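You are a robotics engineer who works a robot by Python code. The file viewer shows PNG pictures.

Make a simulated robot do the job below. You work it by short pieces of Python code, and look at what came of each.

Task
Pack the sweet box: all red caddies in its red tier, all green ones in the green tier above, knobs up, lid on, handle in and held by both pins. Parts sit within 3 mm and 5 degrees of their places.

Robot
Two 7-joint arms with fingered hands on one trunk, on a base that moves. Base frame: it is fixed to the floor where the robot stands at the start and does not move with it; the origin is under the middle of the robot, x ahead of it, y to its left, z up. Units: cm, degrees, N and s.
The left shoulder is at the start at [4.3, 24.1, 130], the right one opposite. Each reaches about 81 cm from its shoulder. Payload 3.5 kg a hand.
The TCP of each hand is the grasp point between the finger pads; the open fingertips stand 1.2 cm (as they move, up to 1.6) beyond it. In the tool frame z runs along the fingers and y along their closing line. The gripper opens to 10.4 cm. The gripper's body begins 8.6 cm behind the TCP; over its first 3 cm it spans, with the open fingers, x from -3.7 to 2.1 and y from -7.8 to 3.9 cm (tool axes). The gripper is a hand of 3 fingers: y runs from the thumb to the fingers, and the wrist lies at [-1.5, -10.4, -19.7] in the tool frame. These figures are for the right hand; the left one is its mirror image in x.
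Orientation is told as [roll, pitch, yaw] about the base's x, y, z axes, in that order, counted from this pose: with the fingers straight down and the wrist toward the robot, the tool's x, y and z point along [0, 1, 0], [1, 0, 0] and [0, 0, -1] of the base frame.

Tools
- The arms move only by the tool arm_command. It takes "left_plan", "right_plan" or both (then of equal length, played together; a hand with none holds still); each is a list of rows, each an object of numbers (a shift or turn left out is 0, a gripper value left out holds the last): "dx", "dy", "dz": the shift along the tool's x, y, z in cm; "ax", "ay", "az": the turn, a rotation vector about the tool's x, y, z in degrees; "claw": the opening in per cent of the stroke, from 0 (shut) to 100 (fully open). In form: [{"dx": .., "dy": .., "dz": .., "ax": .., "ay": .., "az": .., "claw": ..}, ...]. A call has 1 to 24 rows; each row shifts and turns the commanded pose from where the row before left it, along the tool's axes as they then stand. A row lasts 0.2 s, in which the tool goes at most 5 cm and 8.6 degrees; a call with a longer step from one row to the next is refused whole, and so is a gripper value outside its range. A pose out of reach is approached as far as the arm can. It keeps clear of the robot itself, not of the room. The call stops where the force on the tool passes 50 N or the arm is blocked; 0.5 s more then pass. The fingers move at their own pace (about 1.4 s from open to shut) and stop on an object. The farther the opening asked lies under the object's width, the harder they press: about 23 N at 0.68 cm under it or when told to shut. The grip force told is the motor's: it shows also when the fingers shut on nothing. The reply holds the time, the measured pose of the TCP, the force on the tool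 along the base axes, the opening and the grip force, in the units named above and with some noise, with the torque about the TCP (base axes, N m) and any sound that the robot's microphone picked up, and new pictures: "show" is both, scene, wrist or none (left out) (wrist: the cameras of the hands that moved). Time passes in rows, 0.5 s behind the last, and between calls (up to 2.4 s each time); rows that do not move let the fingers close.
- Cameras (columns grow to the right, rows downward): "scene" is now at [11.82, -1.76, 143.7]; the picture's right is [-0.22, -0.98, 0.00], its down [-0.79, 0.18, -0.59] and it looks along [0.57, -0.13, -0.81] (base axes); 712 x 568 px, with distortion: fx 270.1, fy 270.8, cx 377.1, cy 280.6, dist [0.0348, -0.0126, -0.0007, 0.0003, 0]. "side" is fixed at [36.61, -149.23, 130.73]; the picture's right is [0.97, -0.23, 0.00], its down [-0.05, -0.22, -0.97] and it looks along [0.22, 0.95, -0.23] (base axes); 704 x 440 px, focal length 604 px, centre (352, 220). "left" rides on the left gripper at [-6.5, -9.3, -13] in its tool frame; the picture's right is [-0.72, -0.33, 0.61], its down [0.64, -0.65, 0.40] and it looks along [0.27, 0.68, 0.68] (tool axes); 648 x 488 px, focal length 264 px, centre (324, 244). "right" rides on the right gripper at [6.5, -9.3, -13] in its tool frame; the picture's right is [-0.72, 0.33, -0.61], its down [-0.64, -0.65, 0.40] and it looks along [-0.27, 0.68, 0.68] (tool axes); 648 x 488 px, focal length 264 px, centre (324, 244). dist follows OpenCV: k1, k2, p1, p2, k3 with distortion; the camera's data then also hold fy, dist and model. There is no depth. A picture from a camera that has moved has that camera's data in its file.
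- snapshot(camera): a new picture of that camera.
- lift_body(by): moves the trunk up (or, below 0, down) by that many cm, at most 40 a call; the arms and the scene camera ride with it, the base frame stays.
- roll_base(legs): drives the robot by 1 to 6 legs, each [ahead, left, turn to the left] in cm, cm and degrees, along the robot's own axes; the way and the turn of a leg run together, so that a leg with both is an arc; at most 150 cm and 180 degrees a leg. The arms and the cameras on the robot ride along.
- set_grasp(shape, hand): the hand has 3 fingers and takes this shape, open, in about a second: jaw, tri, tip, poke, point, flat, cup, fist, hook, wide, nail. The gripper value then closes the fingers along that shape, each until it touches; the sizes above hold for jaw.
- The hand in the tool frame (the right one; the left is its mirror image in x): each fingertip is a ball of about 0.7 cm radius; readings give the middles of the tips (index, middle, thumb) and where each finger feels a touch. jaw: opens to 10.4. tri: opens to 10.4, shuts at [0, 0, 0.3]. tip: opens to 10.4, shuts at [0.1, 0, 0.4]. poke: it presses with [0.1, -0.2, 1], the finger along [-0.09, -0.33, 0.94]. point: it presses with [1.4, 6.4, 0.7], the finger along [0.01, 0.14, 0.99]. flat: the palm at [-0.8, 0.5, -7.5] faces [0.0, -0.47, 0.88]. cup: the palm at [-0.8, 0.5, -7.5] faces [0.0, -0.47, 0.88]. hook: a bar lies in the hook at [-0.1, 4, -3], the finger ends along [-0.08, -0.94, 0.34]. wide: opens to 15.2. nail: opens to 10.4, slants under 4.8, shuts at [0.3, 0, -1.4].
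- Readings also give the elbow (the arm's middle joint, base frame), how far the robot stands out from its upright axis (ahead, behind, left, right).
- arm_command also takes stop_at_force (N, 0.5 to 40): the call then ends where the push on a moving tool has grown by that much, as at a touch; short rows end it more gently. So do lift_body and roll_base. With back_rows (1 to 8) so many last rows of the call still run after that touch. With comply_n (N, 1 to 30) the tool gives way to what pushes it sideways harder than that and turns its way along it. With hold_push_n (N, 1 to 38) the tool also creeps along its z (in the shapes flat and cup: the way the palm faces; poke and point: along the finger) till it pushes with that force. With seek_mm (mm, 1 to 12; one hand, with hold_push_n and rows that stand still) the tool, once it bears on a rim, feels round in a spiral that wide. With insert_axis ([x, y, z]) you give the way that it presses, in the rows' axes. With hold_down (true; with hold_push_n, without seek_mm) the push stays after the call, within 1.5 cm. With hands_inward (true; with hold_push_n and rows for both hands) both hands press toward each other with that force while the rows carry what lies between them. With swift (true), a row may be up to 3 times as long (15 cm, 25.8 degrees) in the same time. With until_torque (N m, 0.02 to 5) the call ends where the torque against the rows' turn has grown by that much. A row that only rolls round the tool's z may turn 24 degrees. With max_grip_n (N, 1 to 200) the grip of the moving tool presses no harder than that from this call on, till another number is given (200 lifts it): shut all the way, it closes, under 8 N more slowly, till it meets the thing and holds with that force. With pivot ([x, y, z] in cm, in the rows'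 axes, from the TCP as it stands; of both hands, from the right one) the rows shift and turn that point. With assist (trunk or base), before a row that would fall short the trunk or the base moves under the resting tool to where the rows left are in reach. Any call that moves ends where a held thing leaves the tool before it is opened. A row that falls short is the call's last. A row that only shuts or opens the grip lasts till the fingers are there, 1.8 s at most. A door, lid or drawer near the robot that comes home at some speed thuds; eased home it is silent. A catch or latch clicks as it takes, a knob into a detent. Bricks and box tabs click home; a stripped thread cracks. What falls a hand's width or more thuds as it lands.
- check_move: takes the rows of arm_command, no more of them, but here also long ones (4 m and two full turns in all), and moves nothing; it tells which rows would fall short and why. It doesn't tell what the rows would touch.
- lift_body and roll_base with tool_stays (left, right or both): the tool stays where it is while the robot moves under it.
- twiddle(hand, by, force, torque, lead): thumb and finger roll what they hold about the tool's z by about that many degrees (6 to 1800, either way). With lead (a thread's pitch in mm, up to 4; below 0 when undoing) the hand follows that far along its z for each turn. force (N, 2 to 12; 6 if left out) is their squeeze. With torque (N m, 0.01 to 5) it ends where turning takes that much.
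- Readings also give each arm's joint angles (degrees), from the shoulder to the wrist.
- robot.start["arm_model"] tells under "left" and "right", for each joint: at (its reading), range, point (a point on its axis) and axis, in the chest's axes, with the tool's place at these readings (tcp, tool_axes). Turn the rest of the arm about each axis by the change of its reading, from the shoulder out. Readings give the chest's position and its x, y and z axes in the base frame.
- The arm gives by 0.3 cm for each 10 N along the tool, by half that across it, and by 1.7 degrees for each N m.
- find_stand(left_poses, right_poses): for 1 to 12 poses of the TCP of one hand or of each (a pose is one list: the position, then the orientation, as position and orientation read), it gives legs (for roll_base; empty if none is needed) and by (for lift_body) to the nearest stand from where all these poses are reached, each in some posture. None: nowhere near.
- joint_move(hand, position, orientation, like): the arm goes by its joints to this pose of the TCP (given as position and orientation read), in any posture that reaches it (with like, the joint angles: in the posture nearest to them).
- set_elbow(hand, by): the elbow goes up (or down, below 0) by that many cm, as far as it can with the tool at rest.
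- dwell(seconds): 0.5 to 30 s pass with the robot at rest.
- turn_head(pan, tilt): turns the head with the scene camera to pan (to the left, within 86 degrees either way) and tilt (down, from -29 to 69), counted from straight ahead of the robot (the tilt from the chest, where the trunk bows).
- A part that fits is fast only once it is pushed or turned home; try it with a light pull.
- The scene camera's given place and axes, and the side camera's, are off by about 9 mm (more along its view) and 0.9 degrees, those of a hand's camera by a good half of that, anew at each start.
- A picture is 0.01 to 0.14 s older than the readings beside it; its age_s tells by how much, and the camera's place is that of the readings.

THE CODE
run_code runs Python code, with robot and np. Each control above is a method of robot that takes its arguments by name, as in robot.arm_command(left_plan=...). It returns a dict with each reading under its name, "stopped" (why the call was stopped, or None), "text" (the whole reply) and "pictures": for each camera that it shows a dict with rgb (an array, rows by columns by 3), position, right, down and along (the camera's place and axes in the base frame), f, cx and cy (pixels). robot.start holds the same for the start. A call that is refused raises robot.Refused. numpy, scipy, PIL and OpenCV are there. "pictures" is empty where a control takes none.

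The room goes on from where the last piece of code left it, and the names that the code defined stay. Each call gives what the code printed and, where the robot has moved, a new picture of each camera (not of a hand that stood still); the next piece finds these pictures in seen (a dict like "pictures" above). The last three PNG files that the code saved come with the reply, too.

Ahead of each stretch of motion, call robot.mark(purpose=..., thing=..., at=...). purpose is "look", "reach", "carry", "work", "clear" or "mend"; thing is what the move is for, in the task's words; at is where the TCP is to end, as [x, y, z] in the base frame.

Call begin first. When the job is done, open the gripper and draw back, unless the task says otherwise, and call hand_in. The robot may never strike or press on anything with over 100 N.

Request:
begin()

```text
The code runs in /workdir/runs/start0.
clock: 0.0
left_position: [47.24, -0.4, 130.12]
left_orientation: [0.0, -0.1, 0.0]
left_force: [-0.6, -0.2, 0.2]
left_ft_torque: [-0.02, -0.04, -0.04]
left_opening: 10.38
left_grip_force: 0.0
left_shape: jaw
left_fingertips: [[-0.66, 5.74, 0.27], [1.1, 5.86, 0.41], [-0.06, -5.81, 0.21]]
left_joint angles: [100.1, 5.6, -58.4, 91.8, 57.0, -115.2, 69.9]
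left_elbow: [34.28, 24.74, 135.17]
right_position: [32.92, -38.86, 114.25]
right_orientation: [0.0, 0.0, 0.1]
right_force: [0.2, -0.6, 0.4]
right_ft_torque: [0.0, -0.01, 0.01]
right_opening: 10.38
right_grip_force: 0.1
right_shape: jaw
right_fingertips: [[0.6, 5.77, 0.34], [-1.13, 5.86, 0.38], [0.0, -5.89, 0.16]]
right_joint angles: [12.0, 145.5, -34.5, 141.2, 61.9, -8.9, 71.7]
right_elbow: [3.0, -42.28, 154.02]
trunk travel left (down, up): [-39.6, 35.8]
robot x, y, heading: [0.04, 0.01, 0.0]
stands out: [54.9, 24.0, 31.1, 49.7]
chest position: [2.3, -0.1, 130.24]
chest axes: [[0.998, 0.0, -0.0638], [0.0, 1.0, 0.0], [0.0638, 0.0, 0.998]]
head pan, tilt: [-12.6, 54.2]
at 0 s; pictures: scene, right, left, side
```

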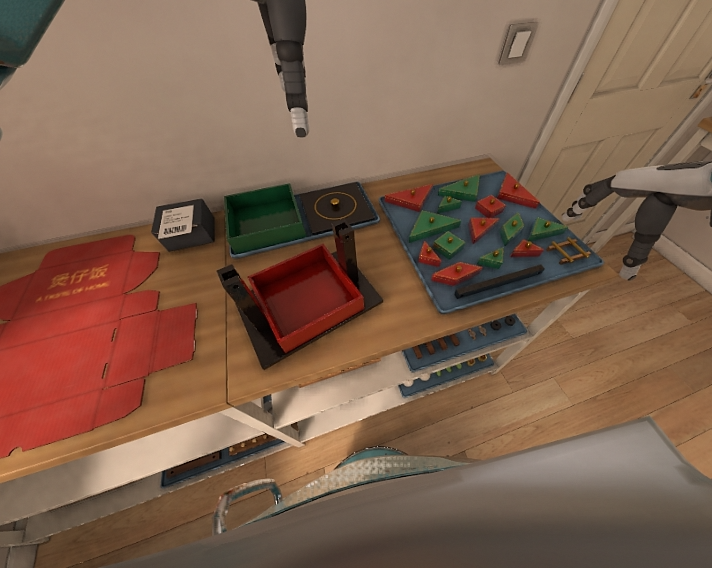

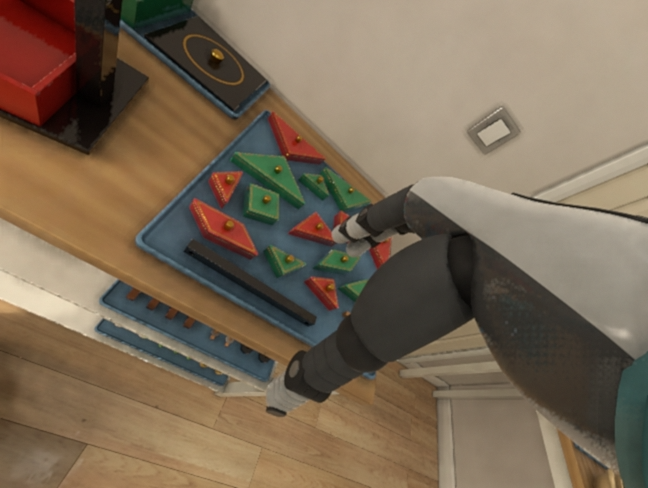

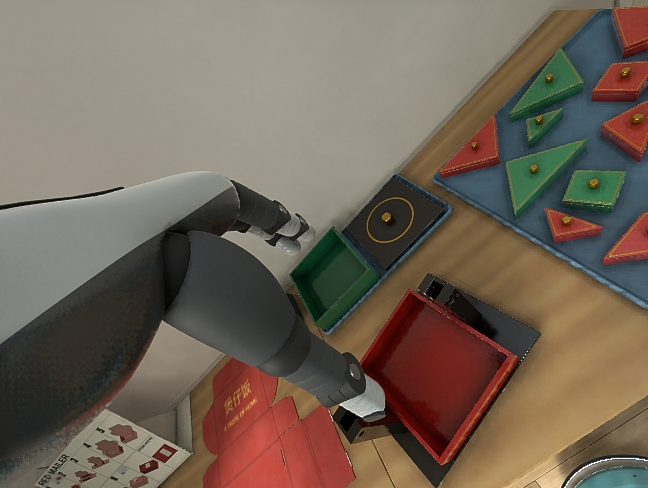

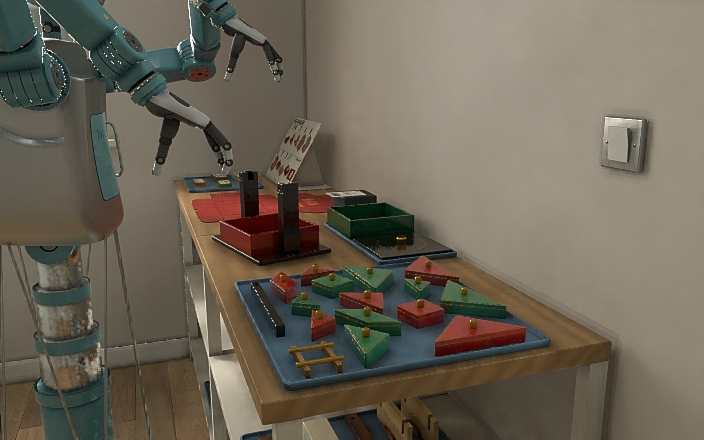

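```python
import cv2, os, json
from PIL import Image
print(robot.start.keys())
P0=robot.start['pictures']
for k,v in P0.items():
    print(k,{a:(b if a!='rgb' else b.shape) for a,b in v.items()})
print(robot.start['arm_model'])
def crop(pic,box,s,name):
    im=Image.fromarray(pic['rgb'] if isinstance(pic,dict) else pic).crop(box)
    im=im.resize((int(im.width*s),int(im.height*s)),Image.BICUBIC); im.save(name); return im
crop(P0['scene'],(370,160,620,330),5,'a.png')
crop(P0['scene'],(200,165,400,380),5,'b.png')
crop(P0['side'],(200,160,570,400),4,'c.png')
print([m for m in dir(robot) if not m.startswith('_')])
```

```text
dict_keys(['stopped', 'text', 'clock', 'left_position', 'left_orientation', 'left_force', 'left_ft_torque', 'left_opening', 'left_grip_force', 'left_shape', 'left_fingertips', 'left_joint angles', 'left_elbow', 'right_position', 'right_orientation', 'right_force', 'right_ft_torque', 'right_opening', 'right_grip_force', 'right_shape', 'right_fingertips', 'right_joint angles', 'right_elbow', 'trunk travel left (down, up)', 'robot x, y, heading', 'stands out', 'chest position', 'chest axes', 'head pan, tilt', 'pictures', 'arm_model'])
scene {'position': array([ 11.82,  -1.76, 143.7 ]), 'right': array([-0.2182, -0.9759,  0.    ]), 'down': array([-0.791 ,  0.1769, -0.5856]), 'along': array([ 0.5715, -0.1278, -0.8106]), 'f': 270.1, 'cx': 377.1, 'cy': 280.6, 'fy': 270.8, 'dist': array([ 0.0348, -0.0126, -0.0007,  0.0003,  0.    ]), 'model': 'radial', 'age_s': 0.036, 'rgb': (568, 712, 3)}
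right {'position': array([ 23.78, -32.27, 127.24]), 'right': array([ 0.3279, -0.7187,  0.6132]), 'down': array([-0.652 , -0.6418, -0.4036]), 'along': array([ 0.6837, -0.2675, -0.679 ]), 'f': 264.2, 'cx': 324.0, 'cy': 244.0, 'age_s': 0.039, 'rgb': (488, 648, 3)}
left {'position': array([ 37.79,  -7.05, 143.1 ]), 'right': array([-0.327 , -0.7191, -0.6132]), 'down': array([-0.6529,  0.641 , -0.4034]), 'along': array([ 0.6832,  0.2685, -0.6791]), 'f': 264.2, 'cx': 324.0, 'cy': 244.0, 'age_s': 0.046, 'rgb': (488, 648, 3)}
side {'position': array([  36.61, -149.23,  130.73]), 'right': array([ 0.9733, -0.2294,  0.    ]), 'down': array([-0.0521, -0.2212, -0.9738]), 'along': array([ 0.2234,  0.9479, -0.2272]), 'f': 604.4, 'cx': 352.0, 'cy': 220.0, 'age_s': 0.043, 'rgb': (440, 704, 3)}
{'left': {'at': [100.06, 5.64, -58.4, 91.83, 57.01, -115.17, 69.92], 'range': [[-66.0, 170.0], [-23.0, 147.0], [-147.0, 147.0], [2.0, 144.0], [-164.0, 164.0], [-115.0, 115.0], [-172.0, 172.0]], 'point': [[2.0, 17.35, 0.0], [2.0, 24.05, 0.0], [10.87, 24.94, 1.57], [31.53, 24.58, 6.76], [33.98, 17.21, 11.99], [33.22, 1.11, 21.92], [36.8, 1.12, 17.74]], 'axis': [[0.0, -1.0, 0.0], [-0.1746, 0.0, 0.9846], [-0.9799, -0.0983, -0.1738], [0.1994, -0.5214, -0.8297], [0.0403, 0.8503, -0.5247], [-0.7126, -0.3436, -0.6116], [-0.651, -0.0009, 0.7591]], 'slides': [False, False, False, False, False, False, False], 'tcp': [44.89, -0.38, 2.89], 'tool_axes': [[-0.0009, 1.0, 0.0004], [0.998, 0.0008, 0.0631], [0.0631, 0.0005, -0.998]]}, 'right': {'at': [11.96, 145.55, -34.45, 141.16, 61.93, -8.94, 71.67], 'range': [[-66.0, 170.0], [-23.0, 147.0], [-147.0, 147.0], [2.0, 144.0], [-164.0, 164.0], [-115.0, 115.0], [-172.0, 172.0]], 'point': [[2.0, -17.35, 0.0], [2.0, -24.05, 0.0], [0.45, -29.17, 7.3], [-0.64, -42.45, 23.92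], [7.06, -43.2, 18.66], [19.95, -40.39, 5.08], [23.53, -40.39, 0.91]], 'axis': [[0.0, -1.0, 0.0], [-0.9783, 0.0, -0.2072], [-0.1708, -0.5657, 0.8067], [0.4568, 0.68, 0.5736], [0.6806, 0.1481, -0.7176], [0.7204, -0.3137, 0.6185], [0.6516, 0.0005, -0.7586]], 'slides': [False, False, False, False, False, False, False], 'tcp': [31.63, -38.88, -13.94], 'tool_axes': [[-0.001, 1.0, -0.0002], [0.998, 0.001, 0.0638], [0.0638, -0.0001, -0.998]]}}
['Refused', 'start']
at 0 s; pictures: a.png, b.png, c.png
```

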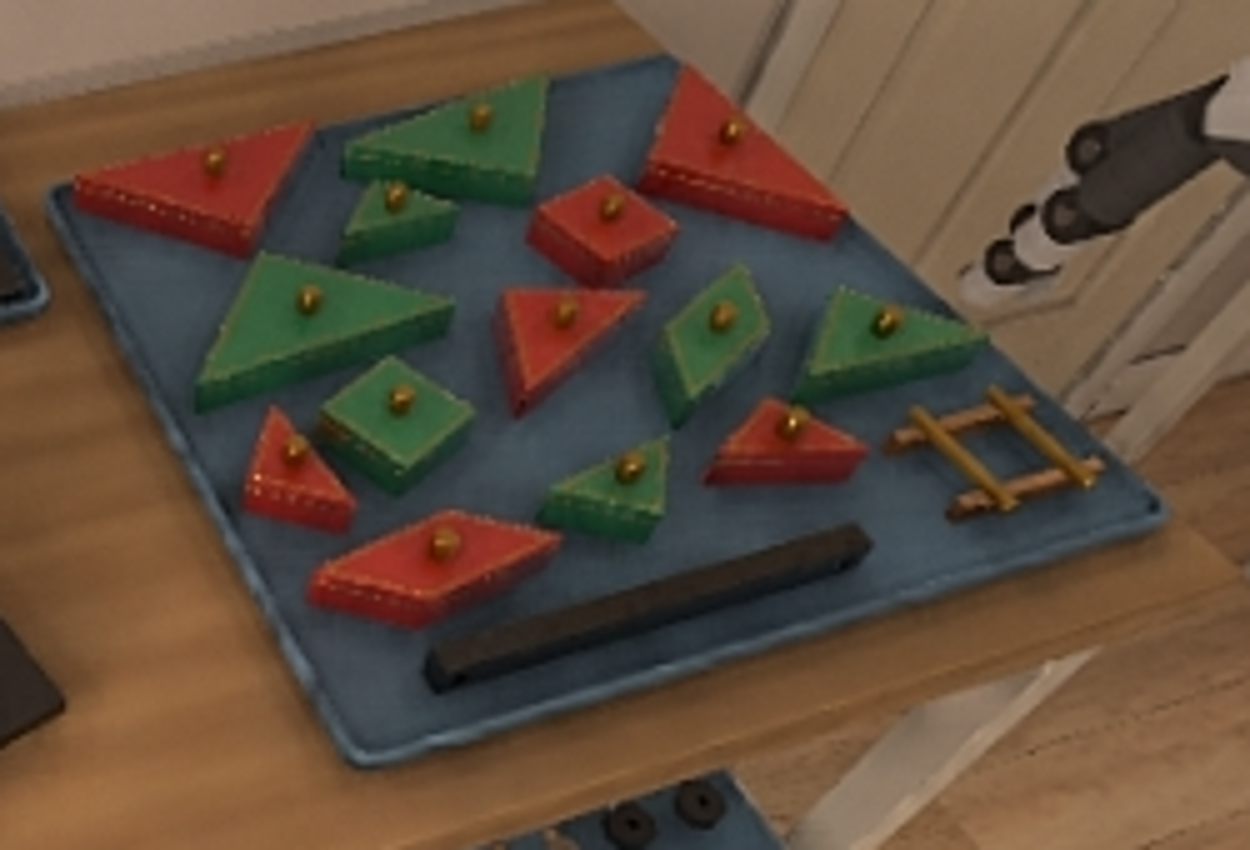

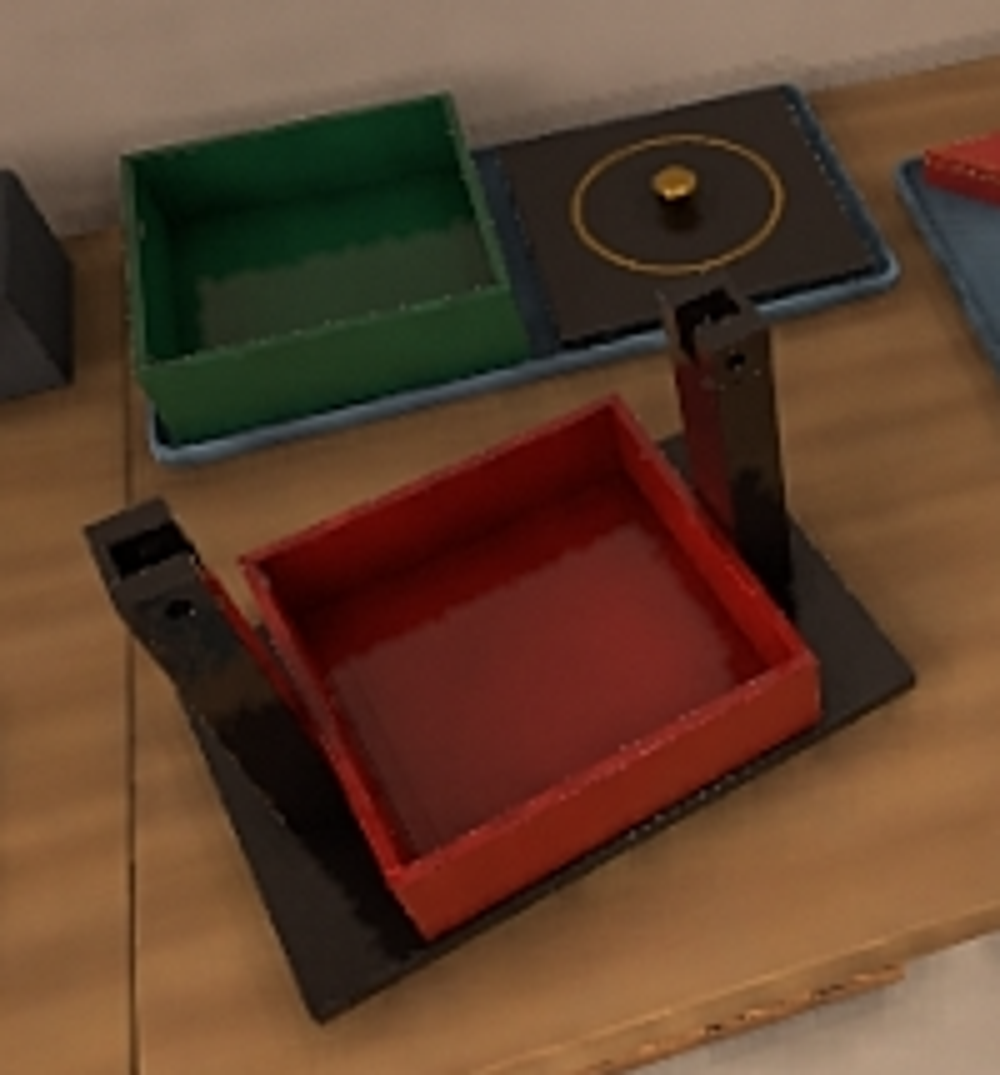

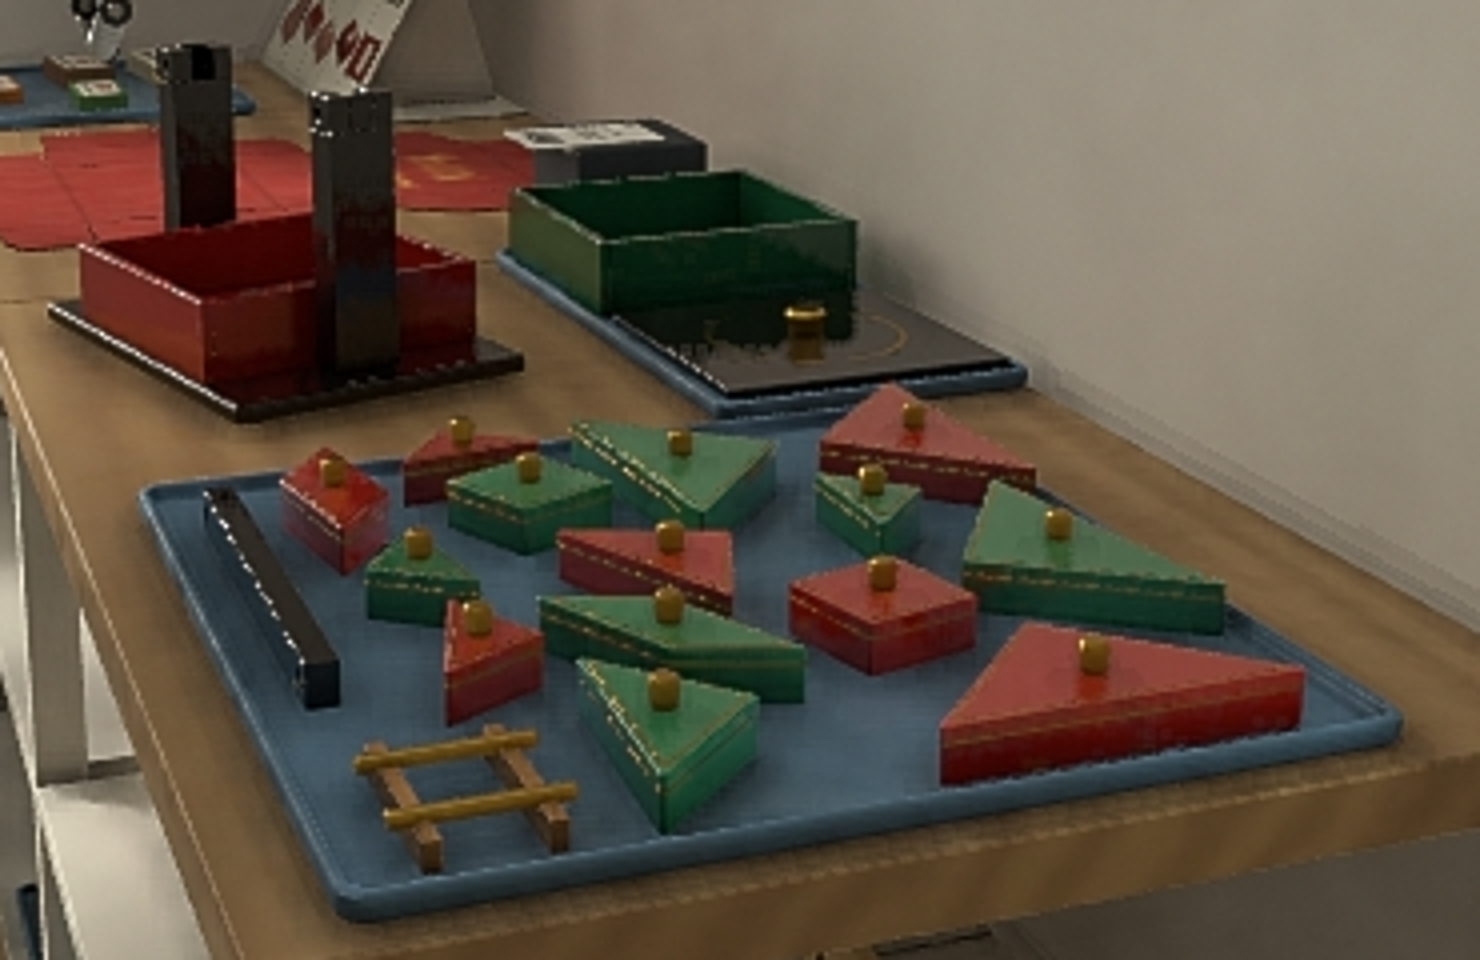

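```python
def snap(cam,n=6):
    ims=[];
    for i in range(n):
        r=robot.snapshot(camera=cam); p=r['pictures'][cam]; ims.append(p['rgb'].astype(np.float32))
    q=dict(p); q['rgbf']=np.mean(ims,0); q['rgb']=np.clip(q['rgbf']+.5,0,255).astype(np.uint8); q['std']=np.std(ims,0).mean()
    return q
S0={c:snap(c) for c in ['scene','side','left','right']}
for c in S0: print(c,S0[c]['std'],S0[c]['position'],S0[c]['along'])
crop(S0['left'],(280,160,560,488),4,'a.png')
crop(S0['left'],(420,0,648,320),4,'b.png')
crop(S0['right'],(120,90,400,390),4,'c.png')
```

```text
scene 0.6635405 [ 11.82  -1.76 143.7 ] [ 0.5715 -0.1278 -0.8106]
side 0.66279286 [  36.61 -149.23  130.73] [ 0.2234  0.9479 -0.2272]
left 2.096217 [ 37.79  -7.05 143.1 ] [ 0.6832  0.2685 -0.6791]
right 2.9676595 [ 23.78 -32.27 127.24] [ 0.6837 -0.2675 -0.679 ]
at 0 s; pictures: a.png, b.png, c.png
```

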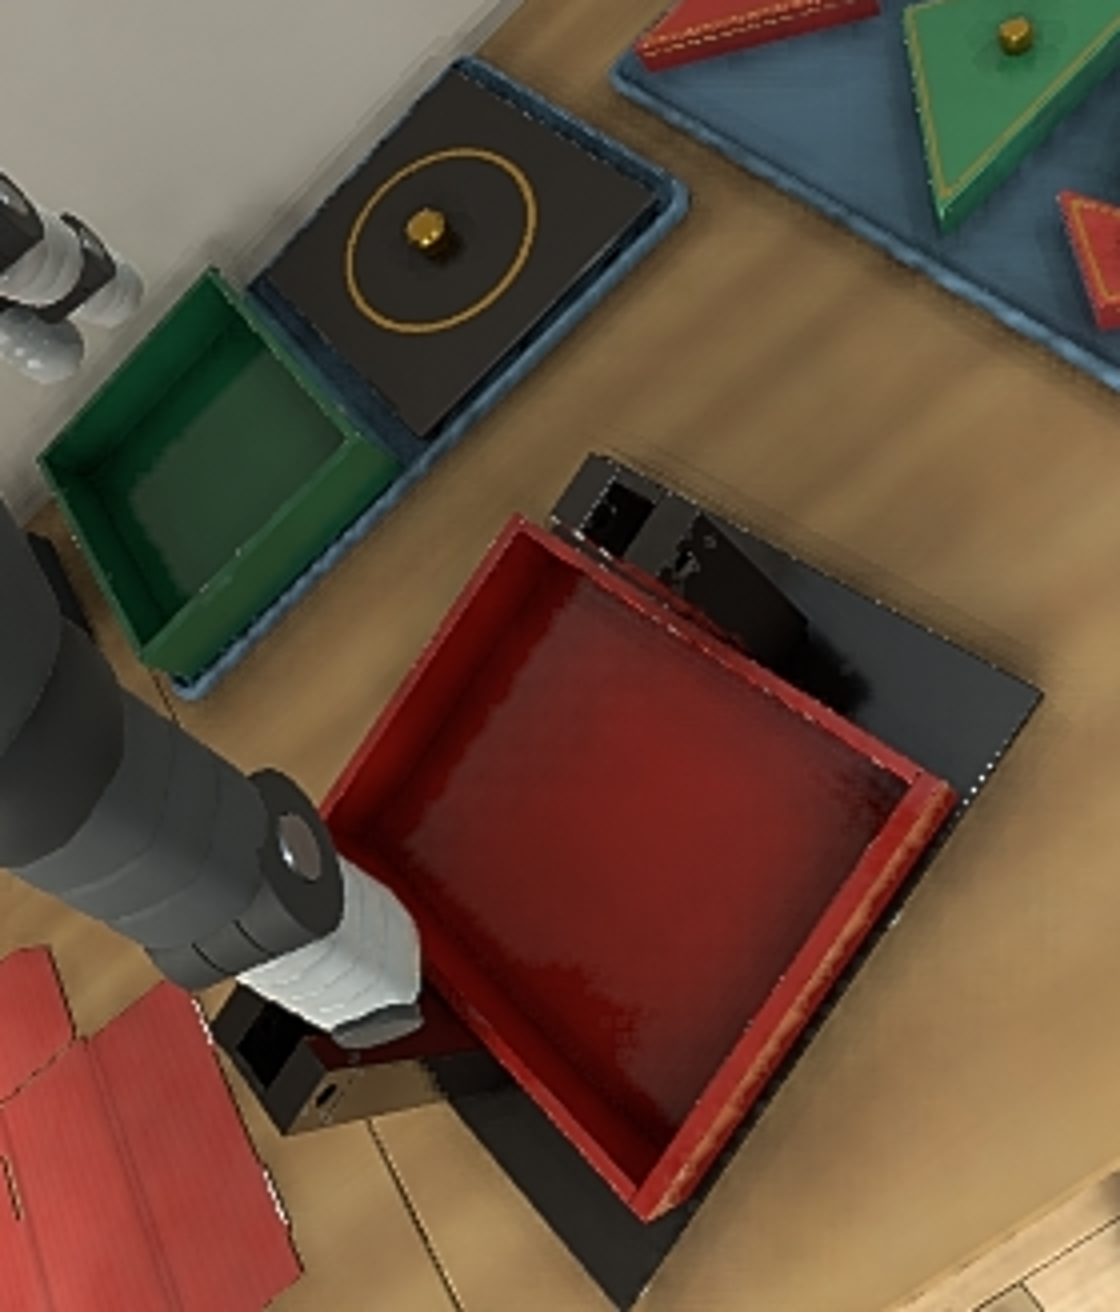

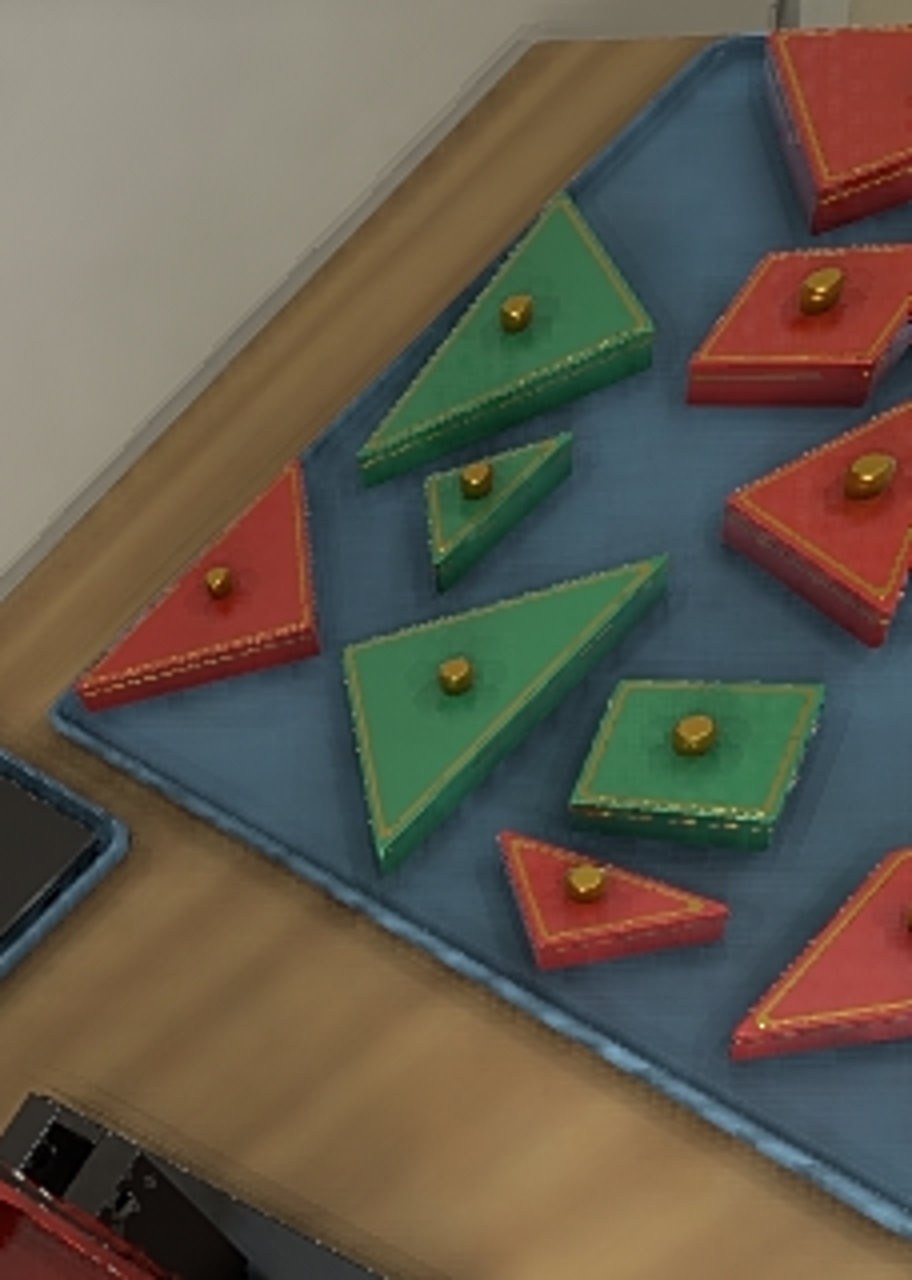

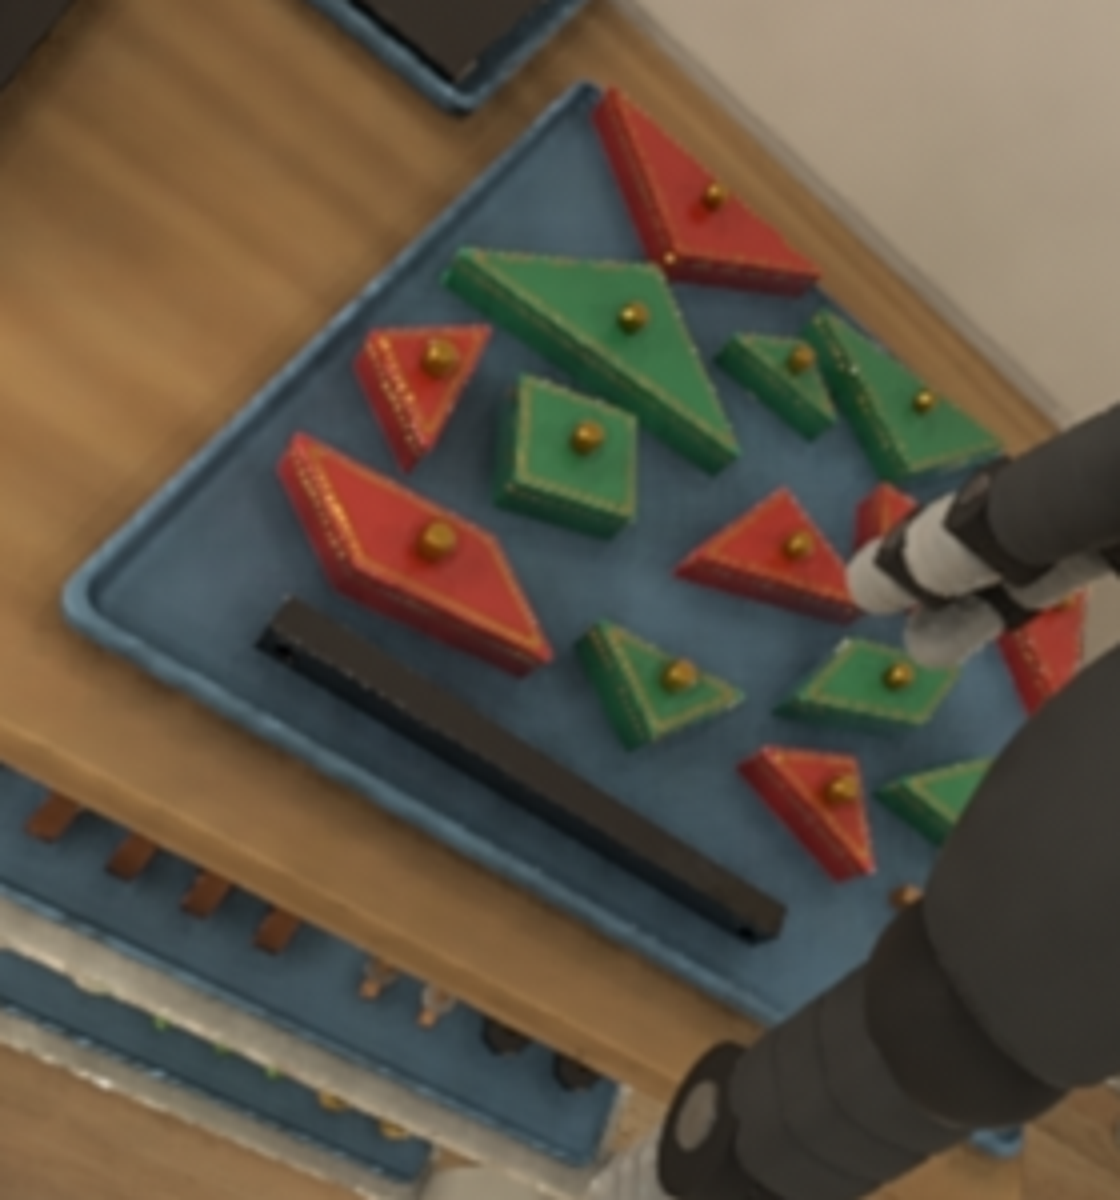

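```python
from scipy.spatial.transform import Rotation as Rot
from scipy.optimize import least_squares
np.set_printoptions(precision=2,suppress=True,linewidth=170)
def mkcam(p):
    R=np.array([p['right'],p['down'],p['along']],float).T
    u,s,vt=np.linalg.svd(R); R=u@vt
    return dict(R=R,t=np.array(p['position'],float),fx=p['f'],fy=p.get('fy',p['f']),cx=p['cx'],cy=p['cy'],dist=np.array(p.get('dist',np.zeros(5)),float))
def adj(c,d):
    # d: shift (cam axes, cm), rotvec (cam axes, deg)
    c=dict(c); c['t']=c['t']+c['R']@d[:3]; c['R']=c['R']@Rot.from_rotvec(np.radians(d[3:6])).as_matrix(); return c
def proj(c,X):
    X=np.asarray(X,float); q=(X-c['t'])@c['R']; x=q[...,0]/q[...,2]; y=q[...,1]/q[...,2]
    k1,k2,p1,p2,k3=c['dist']; r2=x*x+y*y; g=1+k1*r2+k2*r2**2+k3*r2**3
    xd=x*g+2*p1*x*y+p2*(r2+2*x*x); yd=y*g+p1*(r2+2*y*y)+2*p2*x*y
    return np.stack([c['fx']*xd+c['cx'],c['fy']*yd+c['cy']],-1)
def ray(c,uv):
    uv=np.asarray(uv,float); xd=(uv[...,0]-c['cx'])/c['fx']; yd=(uv[...,1]-c['cy'])/c['fy']; x,y=xd.copy(),yd.copy()
    k1,k2,p1,p2,k3=c['dist']
    for i in range(10):
        r2=x*x+y*y; g=1+k1*r2+k2*r2**2+k3*r2**3
        x=(xd-2*p1*x*y-p2*(r2+2*x*x))/g; y=(yd-p1*(r2+2*y*y)-2*p2*x*y)/g
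    d=np.stack([x,y,np.ones_like(x)],-1)@c['R'].T
    return d/np.linalg.norm(d,axis=-1,keepdims=True)
def onz(c,uv,z):
    d=ray(c,uv); return c['t']+d*((z-c['t'][2])/d[...,2])[...,None]
def tri(cs,uvs):
    A=np.zeros((3,3));b=np.zeros(3)
    for c,uv in zip(cs,uvs):
        d=ray(c,uv);M=np.eye(3)-np.outer(d,d);A+=M;b+=M@c['t']
    return np.linalg.solve(A,b)
C0={k:mkcam(v) for k,v in S0.items()}
obs={}
def add(cam,x0,y0,s,d):
    for k,(U,V) in d.items(): obs.setdefault(k,{})[cam]=np.array([x0+U/s,y0+V/s])
add('scene',370,160,5,dict(RL1=(214,161),GL1=(481,117),RL2=(731,131),GS1=(396,197),RQ=(612,207),GL2=(309,299),RM=(566,315),GP=(723,317),GM=(886,321),GQ=(401,400),RS1=(294,451),GS2=(630,467),RS2=(793,424),RP=(444,545)))
add('side',200,160,4,dict(RL1=(913,417),GL1=(1057,524),RL2=(1094,655),GS1=(871,479),RQ=(882,574),GL2=(680,443),RM=(669,537),GP=(668,605),GM=(663,690),GQ=(528,467),RS1=(460,431),GS2=(418,544),RS2=(477,618),RP=(332,472),
   lid=(805,313),rNL=(80,248),rNR=(205,298),rFR=(476,260),gNL=(510,190),gNR=(603,241),gFR=(857,219),gFL=(745,170),bNL=(50,303),bNR=(240,406),bFR=(522,356)))
add('left',420,0,4,dict(RL1=(218,582),GL1=(516,313),GS1=(477,480),RQ=(822,290),GL2=(455,675),RM=(870,475),GQ=(693,735),RS1=(586,883)))
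add('right',120,90,4,dict(RL1=(713,195),GL1=(923,401),GS1=(801,357),GL2=(632,316),RM=(797,545),GP=(899,676),GQ=(587,437),RS1=(439,357),GS2=(679,676),RS2=(841,790),RP=(436,541)))
add('scene',200,165,5,dict(lid=(675,181),rFL=(241,558),rFR=(617,394),rNR=(818,657),rNL=(388,879),gFL=(121,157),gFR=(451,92),gNR=(511,287),gNL=(136,369),bNL=(318,1016),bNR=(915,675)))
add('left',280,160,4,dict(lid=(425,226),rFR=(517,514),rNR=(950,787),rNL=(646,1220),gFL=(38,460),gFR=(212,266),gNL=(142,662),bNR=(1042,692),bFR=(592,453)))
names=[k for k in obs if len(obs[k])>=2]
X0=np.array([tri([C0[c] for c in obs[k]],list(obs[k].values())) for k in names])
cams=['scene','side','left','right']
sig={'scene':[.5,.5,.8,.5,.5,.5],'side':[.5,.5,.8,.5,.5,.5],'left':[.3,.3,.4,.3,.3,.3],'right':[.3,.3,.4,.3,.3,.3]}
kn=[i for i,k in enumerate(names) if k[0] in 'RG']
def res(p):
    D=p[:24].reshape(4,6);X=p[24:].reshape(-1,3);cs={c:adj(C0[c],D[i]) for i,c in enumerate(cams)};r=[]
    for k,x in zip(names,X):
        for c,uv in obs[k].items(): r+=list((proj(cs[c],x)-uv)/.4)
    for i,c in enumerate(cams): r+=list(D[i]/sig[c])
    r+=list((X[kn,2]-X[kn,2].mean())/.03)
    for t in 'rgb':
        ii=[i for i,k in enumerate(names) if k[0]==t]; r+=list((X[ii,2]-X[ii,2].mean())/.03)
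    return np.array(r)
s=least_squares(res,np.r_[np.zeros(24),X0.ravel()],loss='soft_l1')
D0=s.x[:24].reshape(4,6);X=s.x[24:].reshape(-1,3);print(D0, np.sqrt(np.mean(s.fun**2)))
CA={c:adj(C0[c],D0[i]) for i,c in enumerate(cams)}
PT=dict(zip(names,X))
for k in names: print(k,PT[k],{c:np.round(proj(CA[c],PT[k])-uv,1).tolist() for c,uv in obs[k].items()})
```

```text
[[ 0.01  0.12  0.63  0.86  0.08 -0.24]
 [-0.06 -0.07 -0.07 -0.05 -0.3   0.11]
 [-0.03 -0.14  0.24 -0.33 -0.22  0.39]
 [-0.04  0.06 -0.4  -0.09  0.46 -0.19]] 0.7573635923321107
RL1 [ 81.44 -28.92  90.98] {'scene': [0.0, 0.2], 'side': [0.0, -0.3], 'left': [-0.0, 0.1], 'right': [0.2, -0.0]}
GL1 [ 82.11 -47.08  90.99] {'scene': [-0.3, 0.3], 'side': [-0.0, 0.2], 'left': [0.0, 0.1], 'right': [0.4, -0.0]}
RL2 [ 77.28 -62.16  90.98] {'scene': [0.0, -0.1], 'side': [-0.0, -0.0]}
GS1 [ 75.61 -38.8   91.  ] {'scene': [-0.0, 0.0], 'side': [0.1, 0.3], 'left': [-0.1, 0.0], 'right': [-0.3, 0.4]}
RQ [ 71.78 -51.25  90.98] {'scene': [0.1, 0.1], 'side': [-0.1, -0.0], 'left': [-0.1, -0.2]}
GL2 [ 67.84 -30.42  90.99] {'scene': [-0.2, 0.2], 'side': [0.2, -0.3], 'left': [0.1, 0.2], 'right': [0.1, 0.2]}
RM [ 63.56 -44.3   90.98] {'scene': [-0.1, -0.3], 'side': [-0.2, -0.0], 'left': [-0.0, 0.0], 'right': [0.2, 0.0]}
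GP [ 61.37 -52.79  90.99] {'scene': [0.0, -0.1], 'side': [-0.1, 0.3], 'right': [-0.0, -0.1]}
GM [ 58.98 -61.41  90.98] {'scene': [0.1, 0.2], 'side': [0.1, -0.1]}
GQ [ 59.15 -32.64  90.98] {'scene': [-0.1, -0.1], 'side': [0.2, 0.0], 'left': [0.2, 0.0], 'right': [-0.2, -0.1]}
RS1 [ 56.78 -25.81  90.99] {'scene': [0.1, -0.0], 'side': [0.4, 0.0], 'left': [0.1, 0.0], 'right': [-0.2, -0.0]}
GS2 [ 51.91 -42.4   90.98] {'scene': [0.3, 0.1], 'side': [0.1, -0.2], 'right': [-0.0, -0.1]}
RS2 [ 52.96 -52.15  90.98] {'scene': [0.1, -0.1], 'side': [-0.2, -0.0], 'right': [0.2, -0.2]}
RP [ 49.21 -30.99  90.98] {'scene': [-0.0, -0.2], 'side': [0.2, -0.1], 'right': [-0.2, 0.2]}
lid [83.02 -4.37 90.43] {'side': [0.2, -0.1], 'scene': [0.1, -0.0], 'left': [0.1, 0.3]}
rNL [37.56 11.94 93.93] {'side': [0.5, -1.5], 'scene': [0.6, 0.9], 'left': [-0.2, 0.0]}
rNR [44.17 -6.07 93.95] {'side': [-1.4, 1.1], 'scene': [-0.1, 0.5], 'left': [-0.1, -0.6]}
rFR [62.18  0.86 93.93] {'side': [-0.5, -0.1], 'scene': [-0.2, -0.5], 'left': [0.1, -0.2]}
gNL [69.16 24.55 93.38] {'side': [0.4, -0.3], 'scene': [0.2, 0.6], 'left': [-0.1, 0.1]}
gNR [71.82  5.66 93.38] {'side': [-0.0, 0.5], 'scene': [-0.1, -0.1]}
gFR [90.65  8.24 93.38] {'side': [-0.3, 0.4], 'scene': [-0.1, -0.2], 'left': [-0.1, -0.2]}
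gFL [87.93 27.18 93.37] {'side': [-0.3, 0.0], 'scene': [0.1, -0.3], 'left': [-0.2, -0.0]}
bNL [35.16 16.25 88.67] {'side': [-0.2, 0.4], 'scene': [-0.1, -0.1]}
bNR [ 45.91 -10.89  88.67] {'side': [-0.4, 0.2], 'scene': [-0.2, -0.6], 'left': [0.1, -0.0]}
bFR [64.88 -3.38 88.67] {'side': [1.6, -0.9], 'left': [0.3, 0.4]}
at 0 s; pictures: none, as the robot has not moved
```

```python
def topview(pic,c,z,xr,yr,ppc=25,grid=None):
    # image up = +x, left=+y
    xs=np.arange(xr[1],xr[0],-1/ppc)-.5/ppc; ys=np.arange(yr[1],yr[0],-1/ppc)-.5/ppc
    Xg=np.stack(np.broadcast_arrays(xs[:,None],ys[None,:],np.full((1,1),z)),-1)
    uv=(proj(c,Xg)-.5).astype(np.float32)
    im=cv2.remap(pic['rgb'],uv[...,0],uv[...,1],cv2.INTER_CUBIC)
    im[((Xg-c['t'])@c['R'][:,2])<=0]=0
    if grid:
        for x in np.arange(np.ceil(xr[0]/grid)*grid,xr[1],grid):
            r=int((xr[1]-x)*ppc); cv2.line(im,(0,r),(12,r),(255,255,255),1); cv2.putText(im,'%g'%x,(14,r+4),0,.4,(255,255,255))
        for y in np.arange(np.ceil(yr[0]/grid)*grid,yr[1],grid):
            r=int((yr[1]-y)*ppc); cv2.line(im,(r,0),(r,12),(255,255,255),1); cv2.putText(im,'%g'%y,(r-10,24),0,.4,(255,255,255))
    return im
def sv(im,n): Image.fromarray(im).save(n)
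for c,n in zip(['scene','left','side'],'abc'): sv(topview(S0[c],CA[c],90.4,(38,90),(-72,-18),22,5),n+'.png')
```

```text
at 0 s; pictures: a.png, b.png, c.png
```

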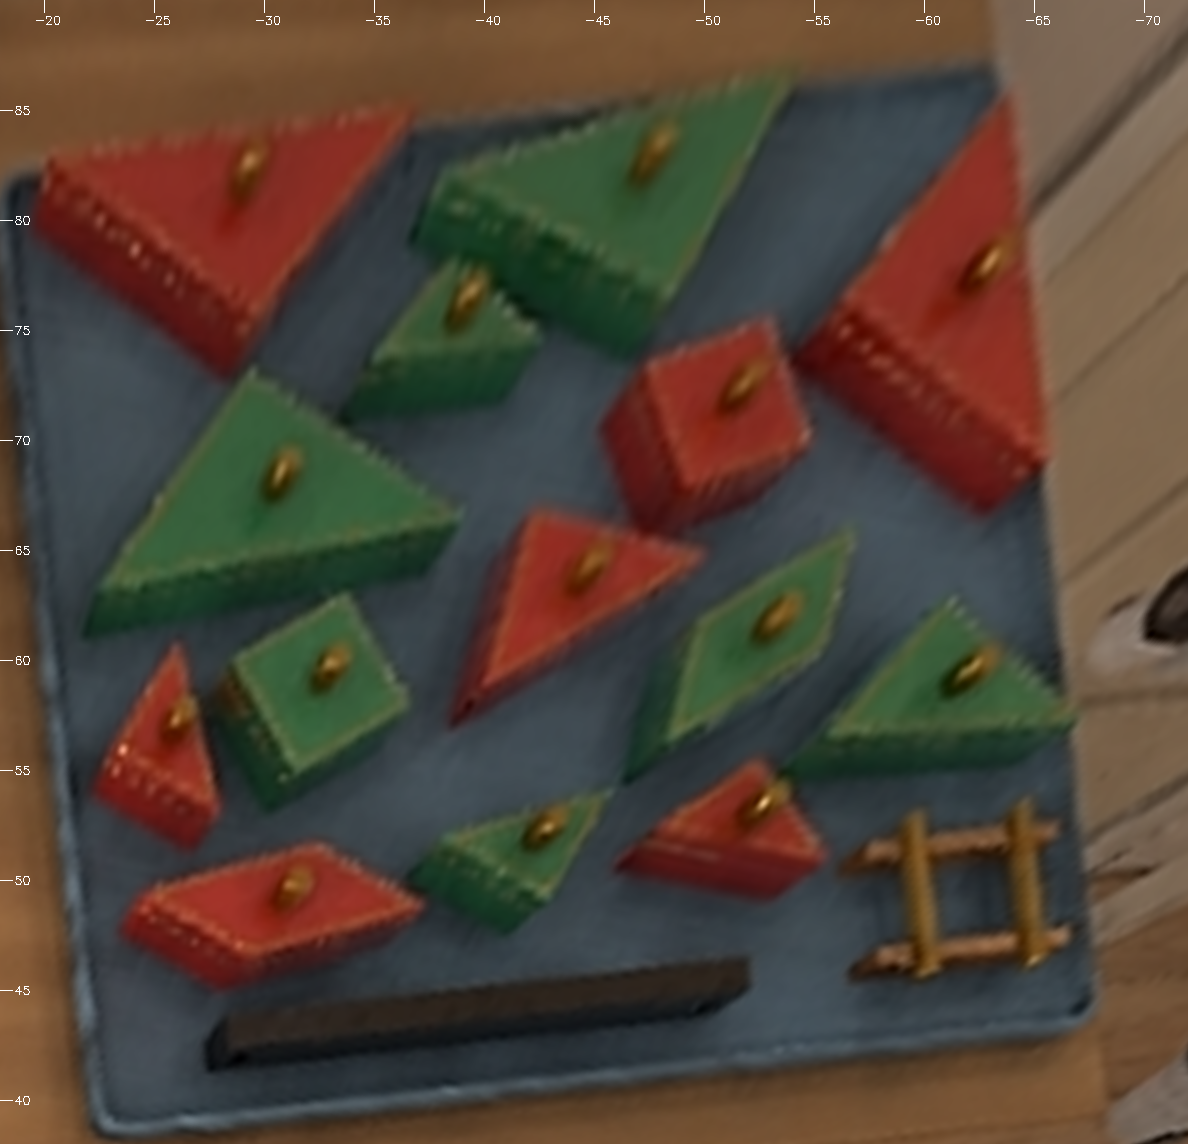

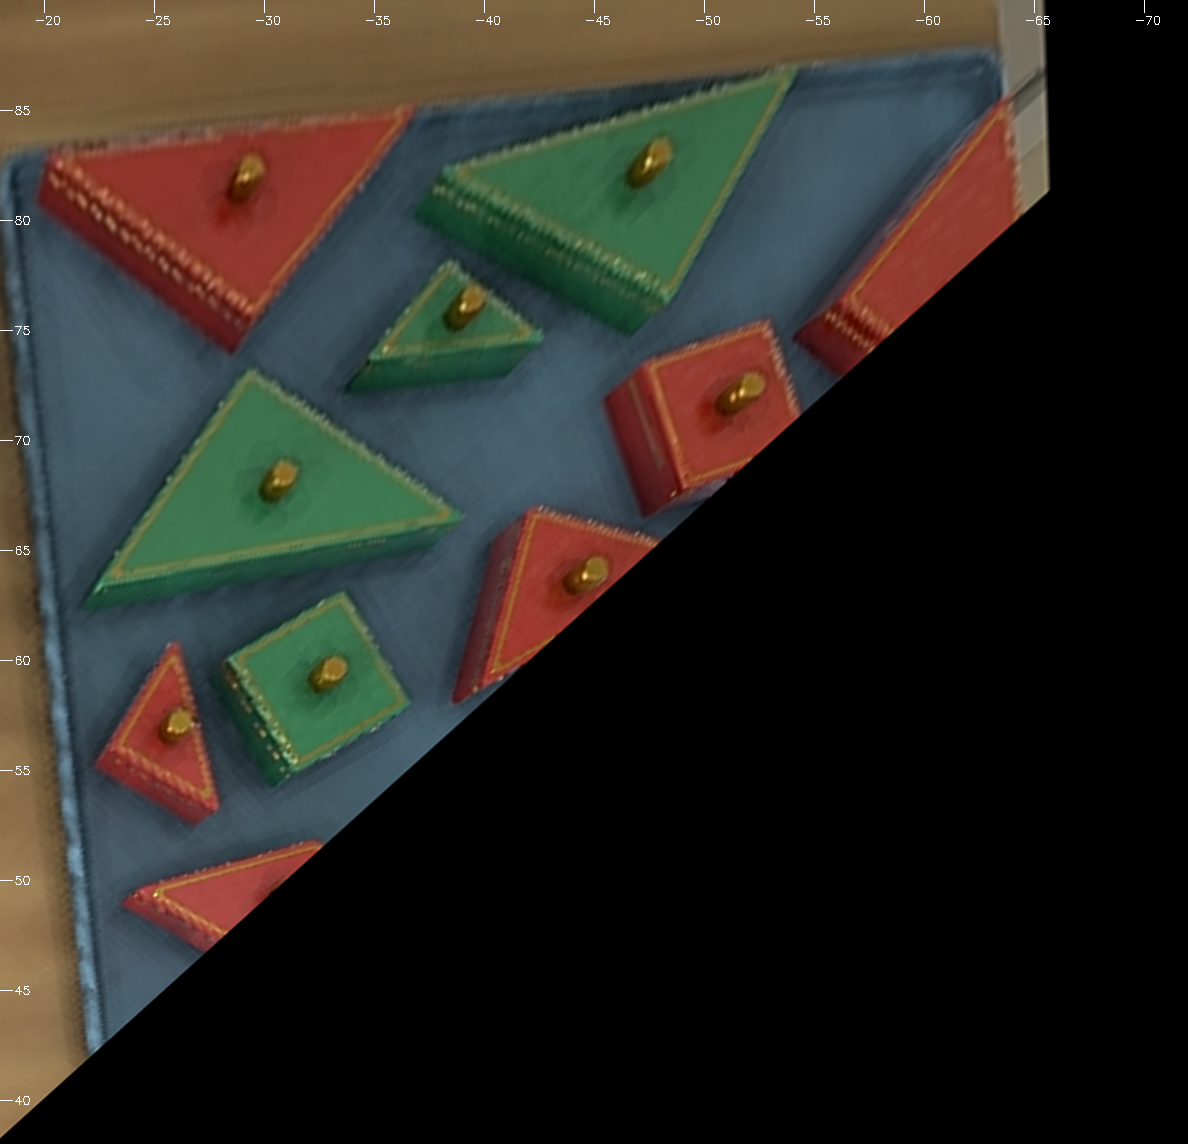

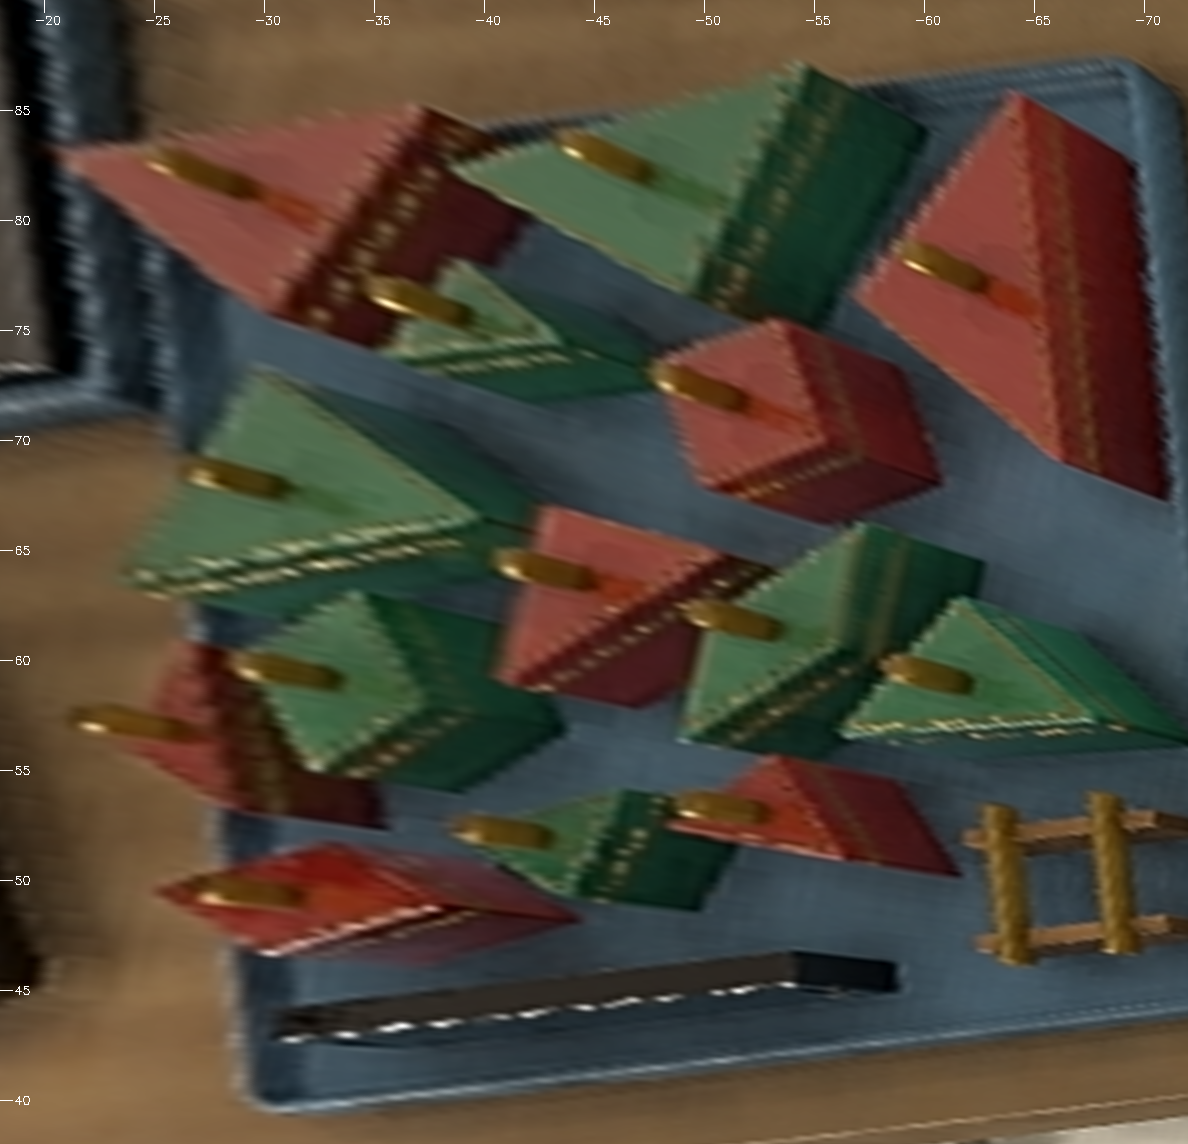

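```python
crop(S0['side'],(225,160,325,270),10,'a.png')
crop(S0['scene'],(205,255,275,325),14,'b.png')
crop(S0['scene'],(315,210,385,280),14,'c.png')
for uv in [(0,482),(228,405),(400,345),(560,292),(617,272),(490,157),(365,180),(100,232)]:
    print(uv,onz(CA['scene'],uv,87.3))
for uv in [(262,405),(611,342),(175,180)]:
    print(uv,onz(CA['side'],uv,87.3))
print(tri([CA['scene'],CA['side']],[(490,157),(611,342)]))
r=robot.find_stand(right_poses=[[82,-47,91,0,0,0],[77,-62,91,0,0,-20],[81,-29,91,0,0,20],[50,6,93,0,0,45]])
print(r)
```

```text
(0, 482) [25.59 58.45 87.3 ]
(228, 405) [30.   22.98 87.3 ]
(400, 345) [ 34.49 -12.11  87.3 ]
(560, 292) [ 39.57 -54.44  87.3 ]
(617, 272) [ 42.06 -72.46  87.3 ]
(490, 157) [101.13 -66.17  87.3 ]
(365, 180) [ 96.81 -16.37  87.3 ]
(100, 232) [86.66 63.37 87.3 ]
(262, 405) [ 41.23 -73.56  87.3 ]
(611, 342) [100.38 -66.74  87.3 ]
(175, 180) [ 19.57 126.04  87.3 ]
[100.96 -66.14  87.16]
{'stopped': None, 'text': 'legs: [[7.5, -22.5, 0.0], [0.0, 0.0, 30.0]]\nby: -20.0', 'legs': [[7.5, -22.5, 0.0], [0.0, 0.0, 30.0]], 'by': -20.0, 'pictures': {}}
at 0 s; pictures: scene, side, a.png, b.png, c.png
```

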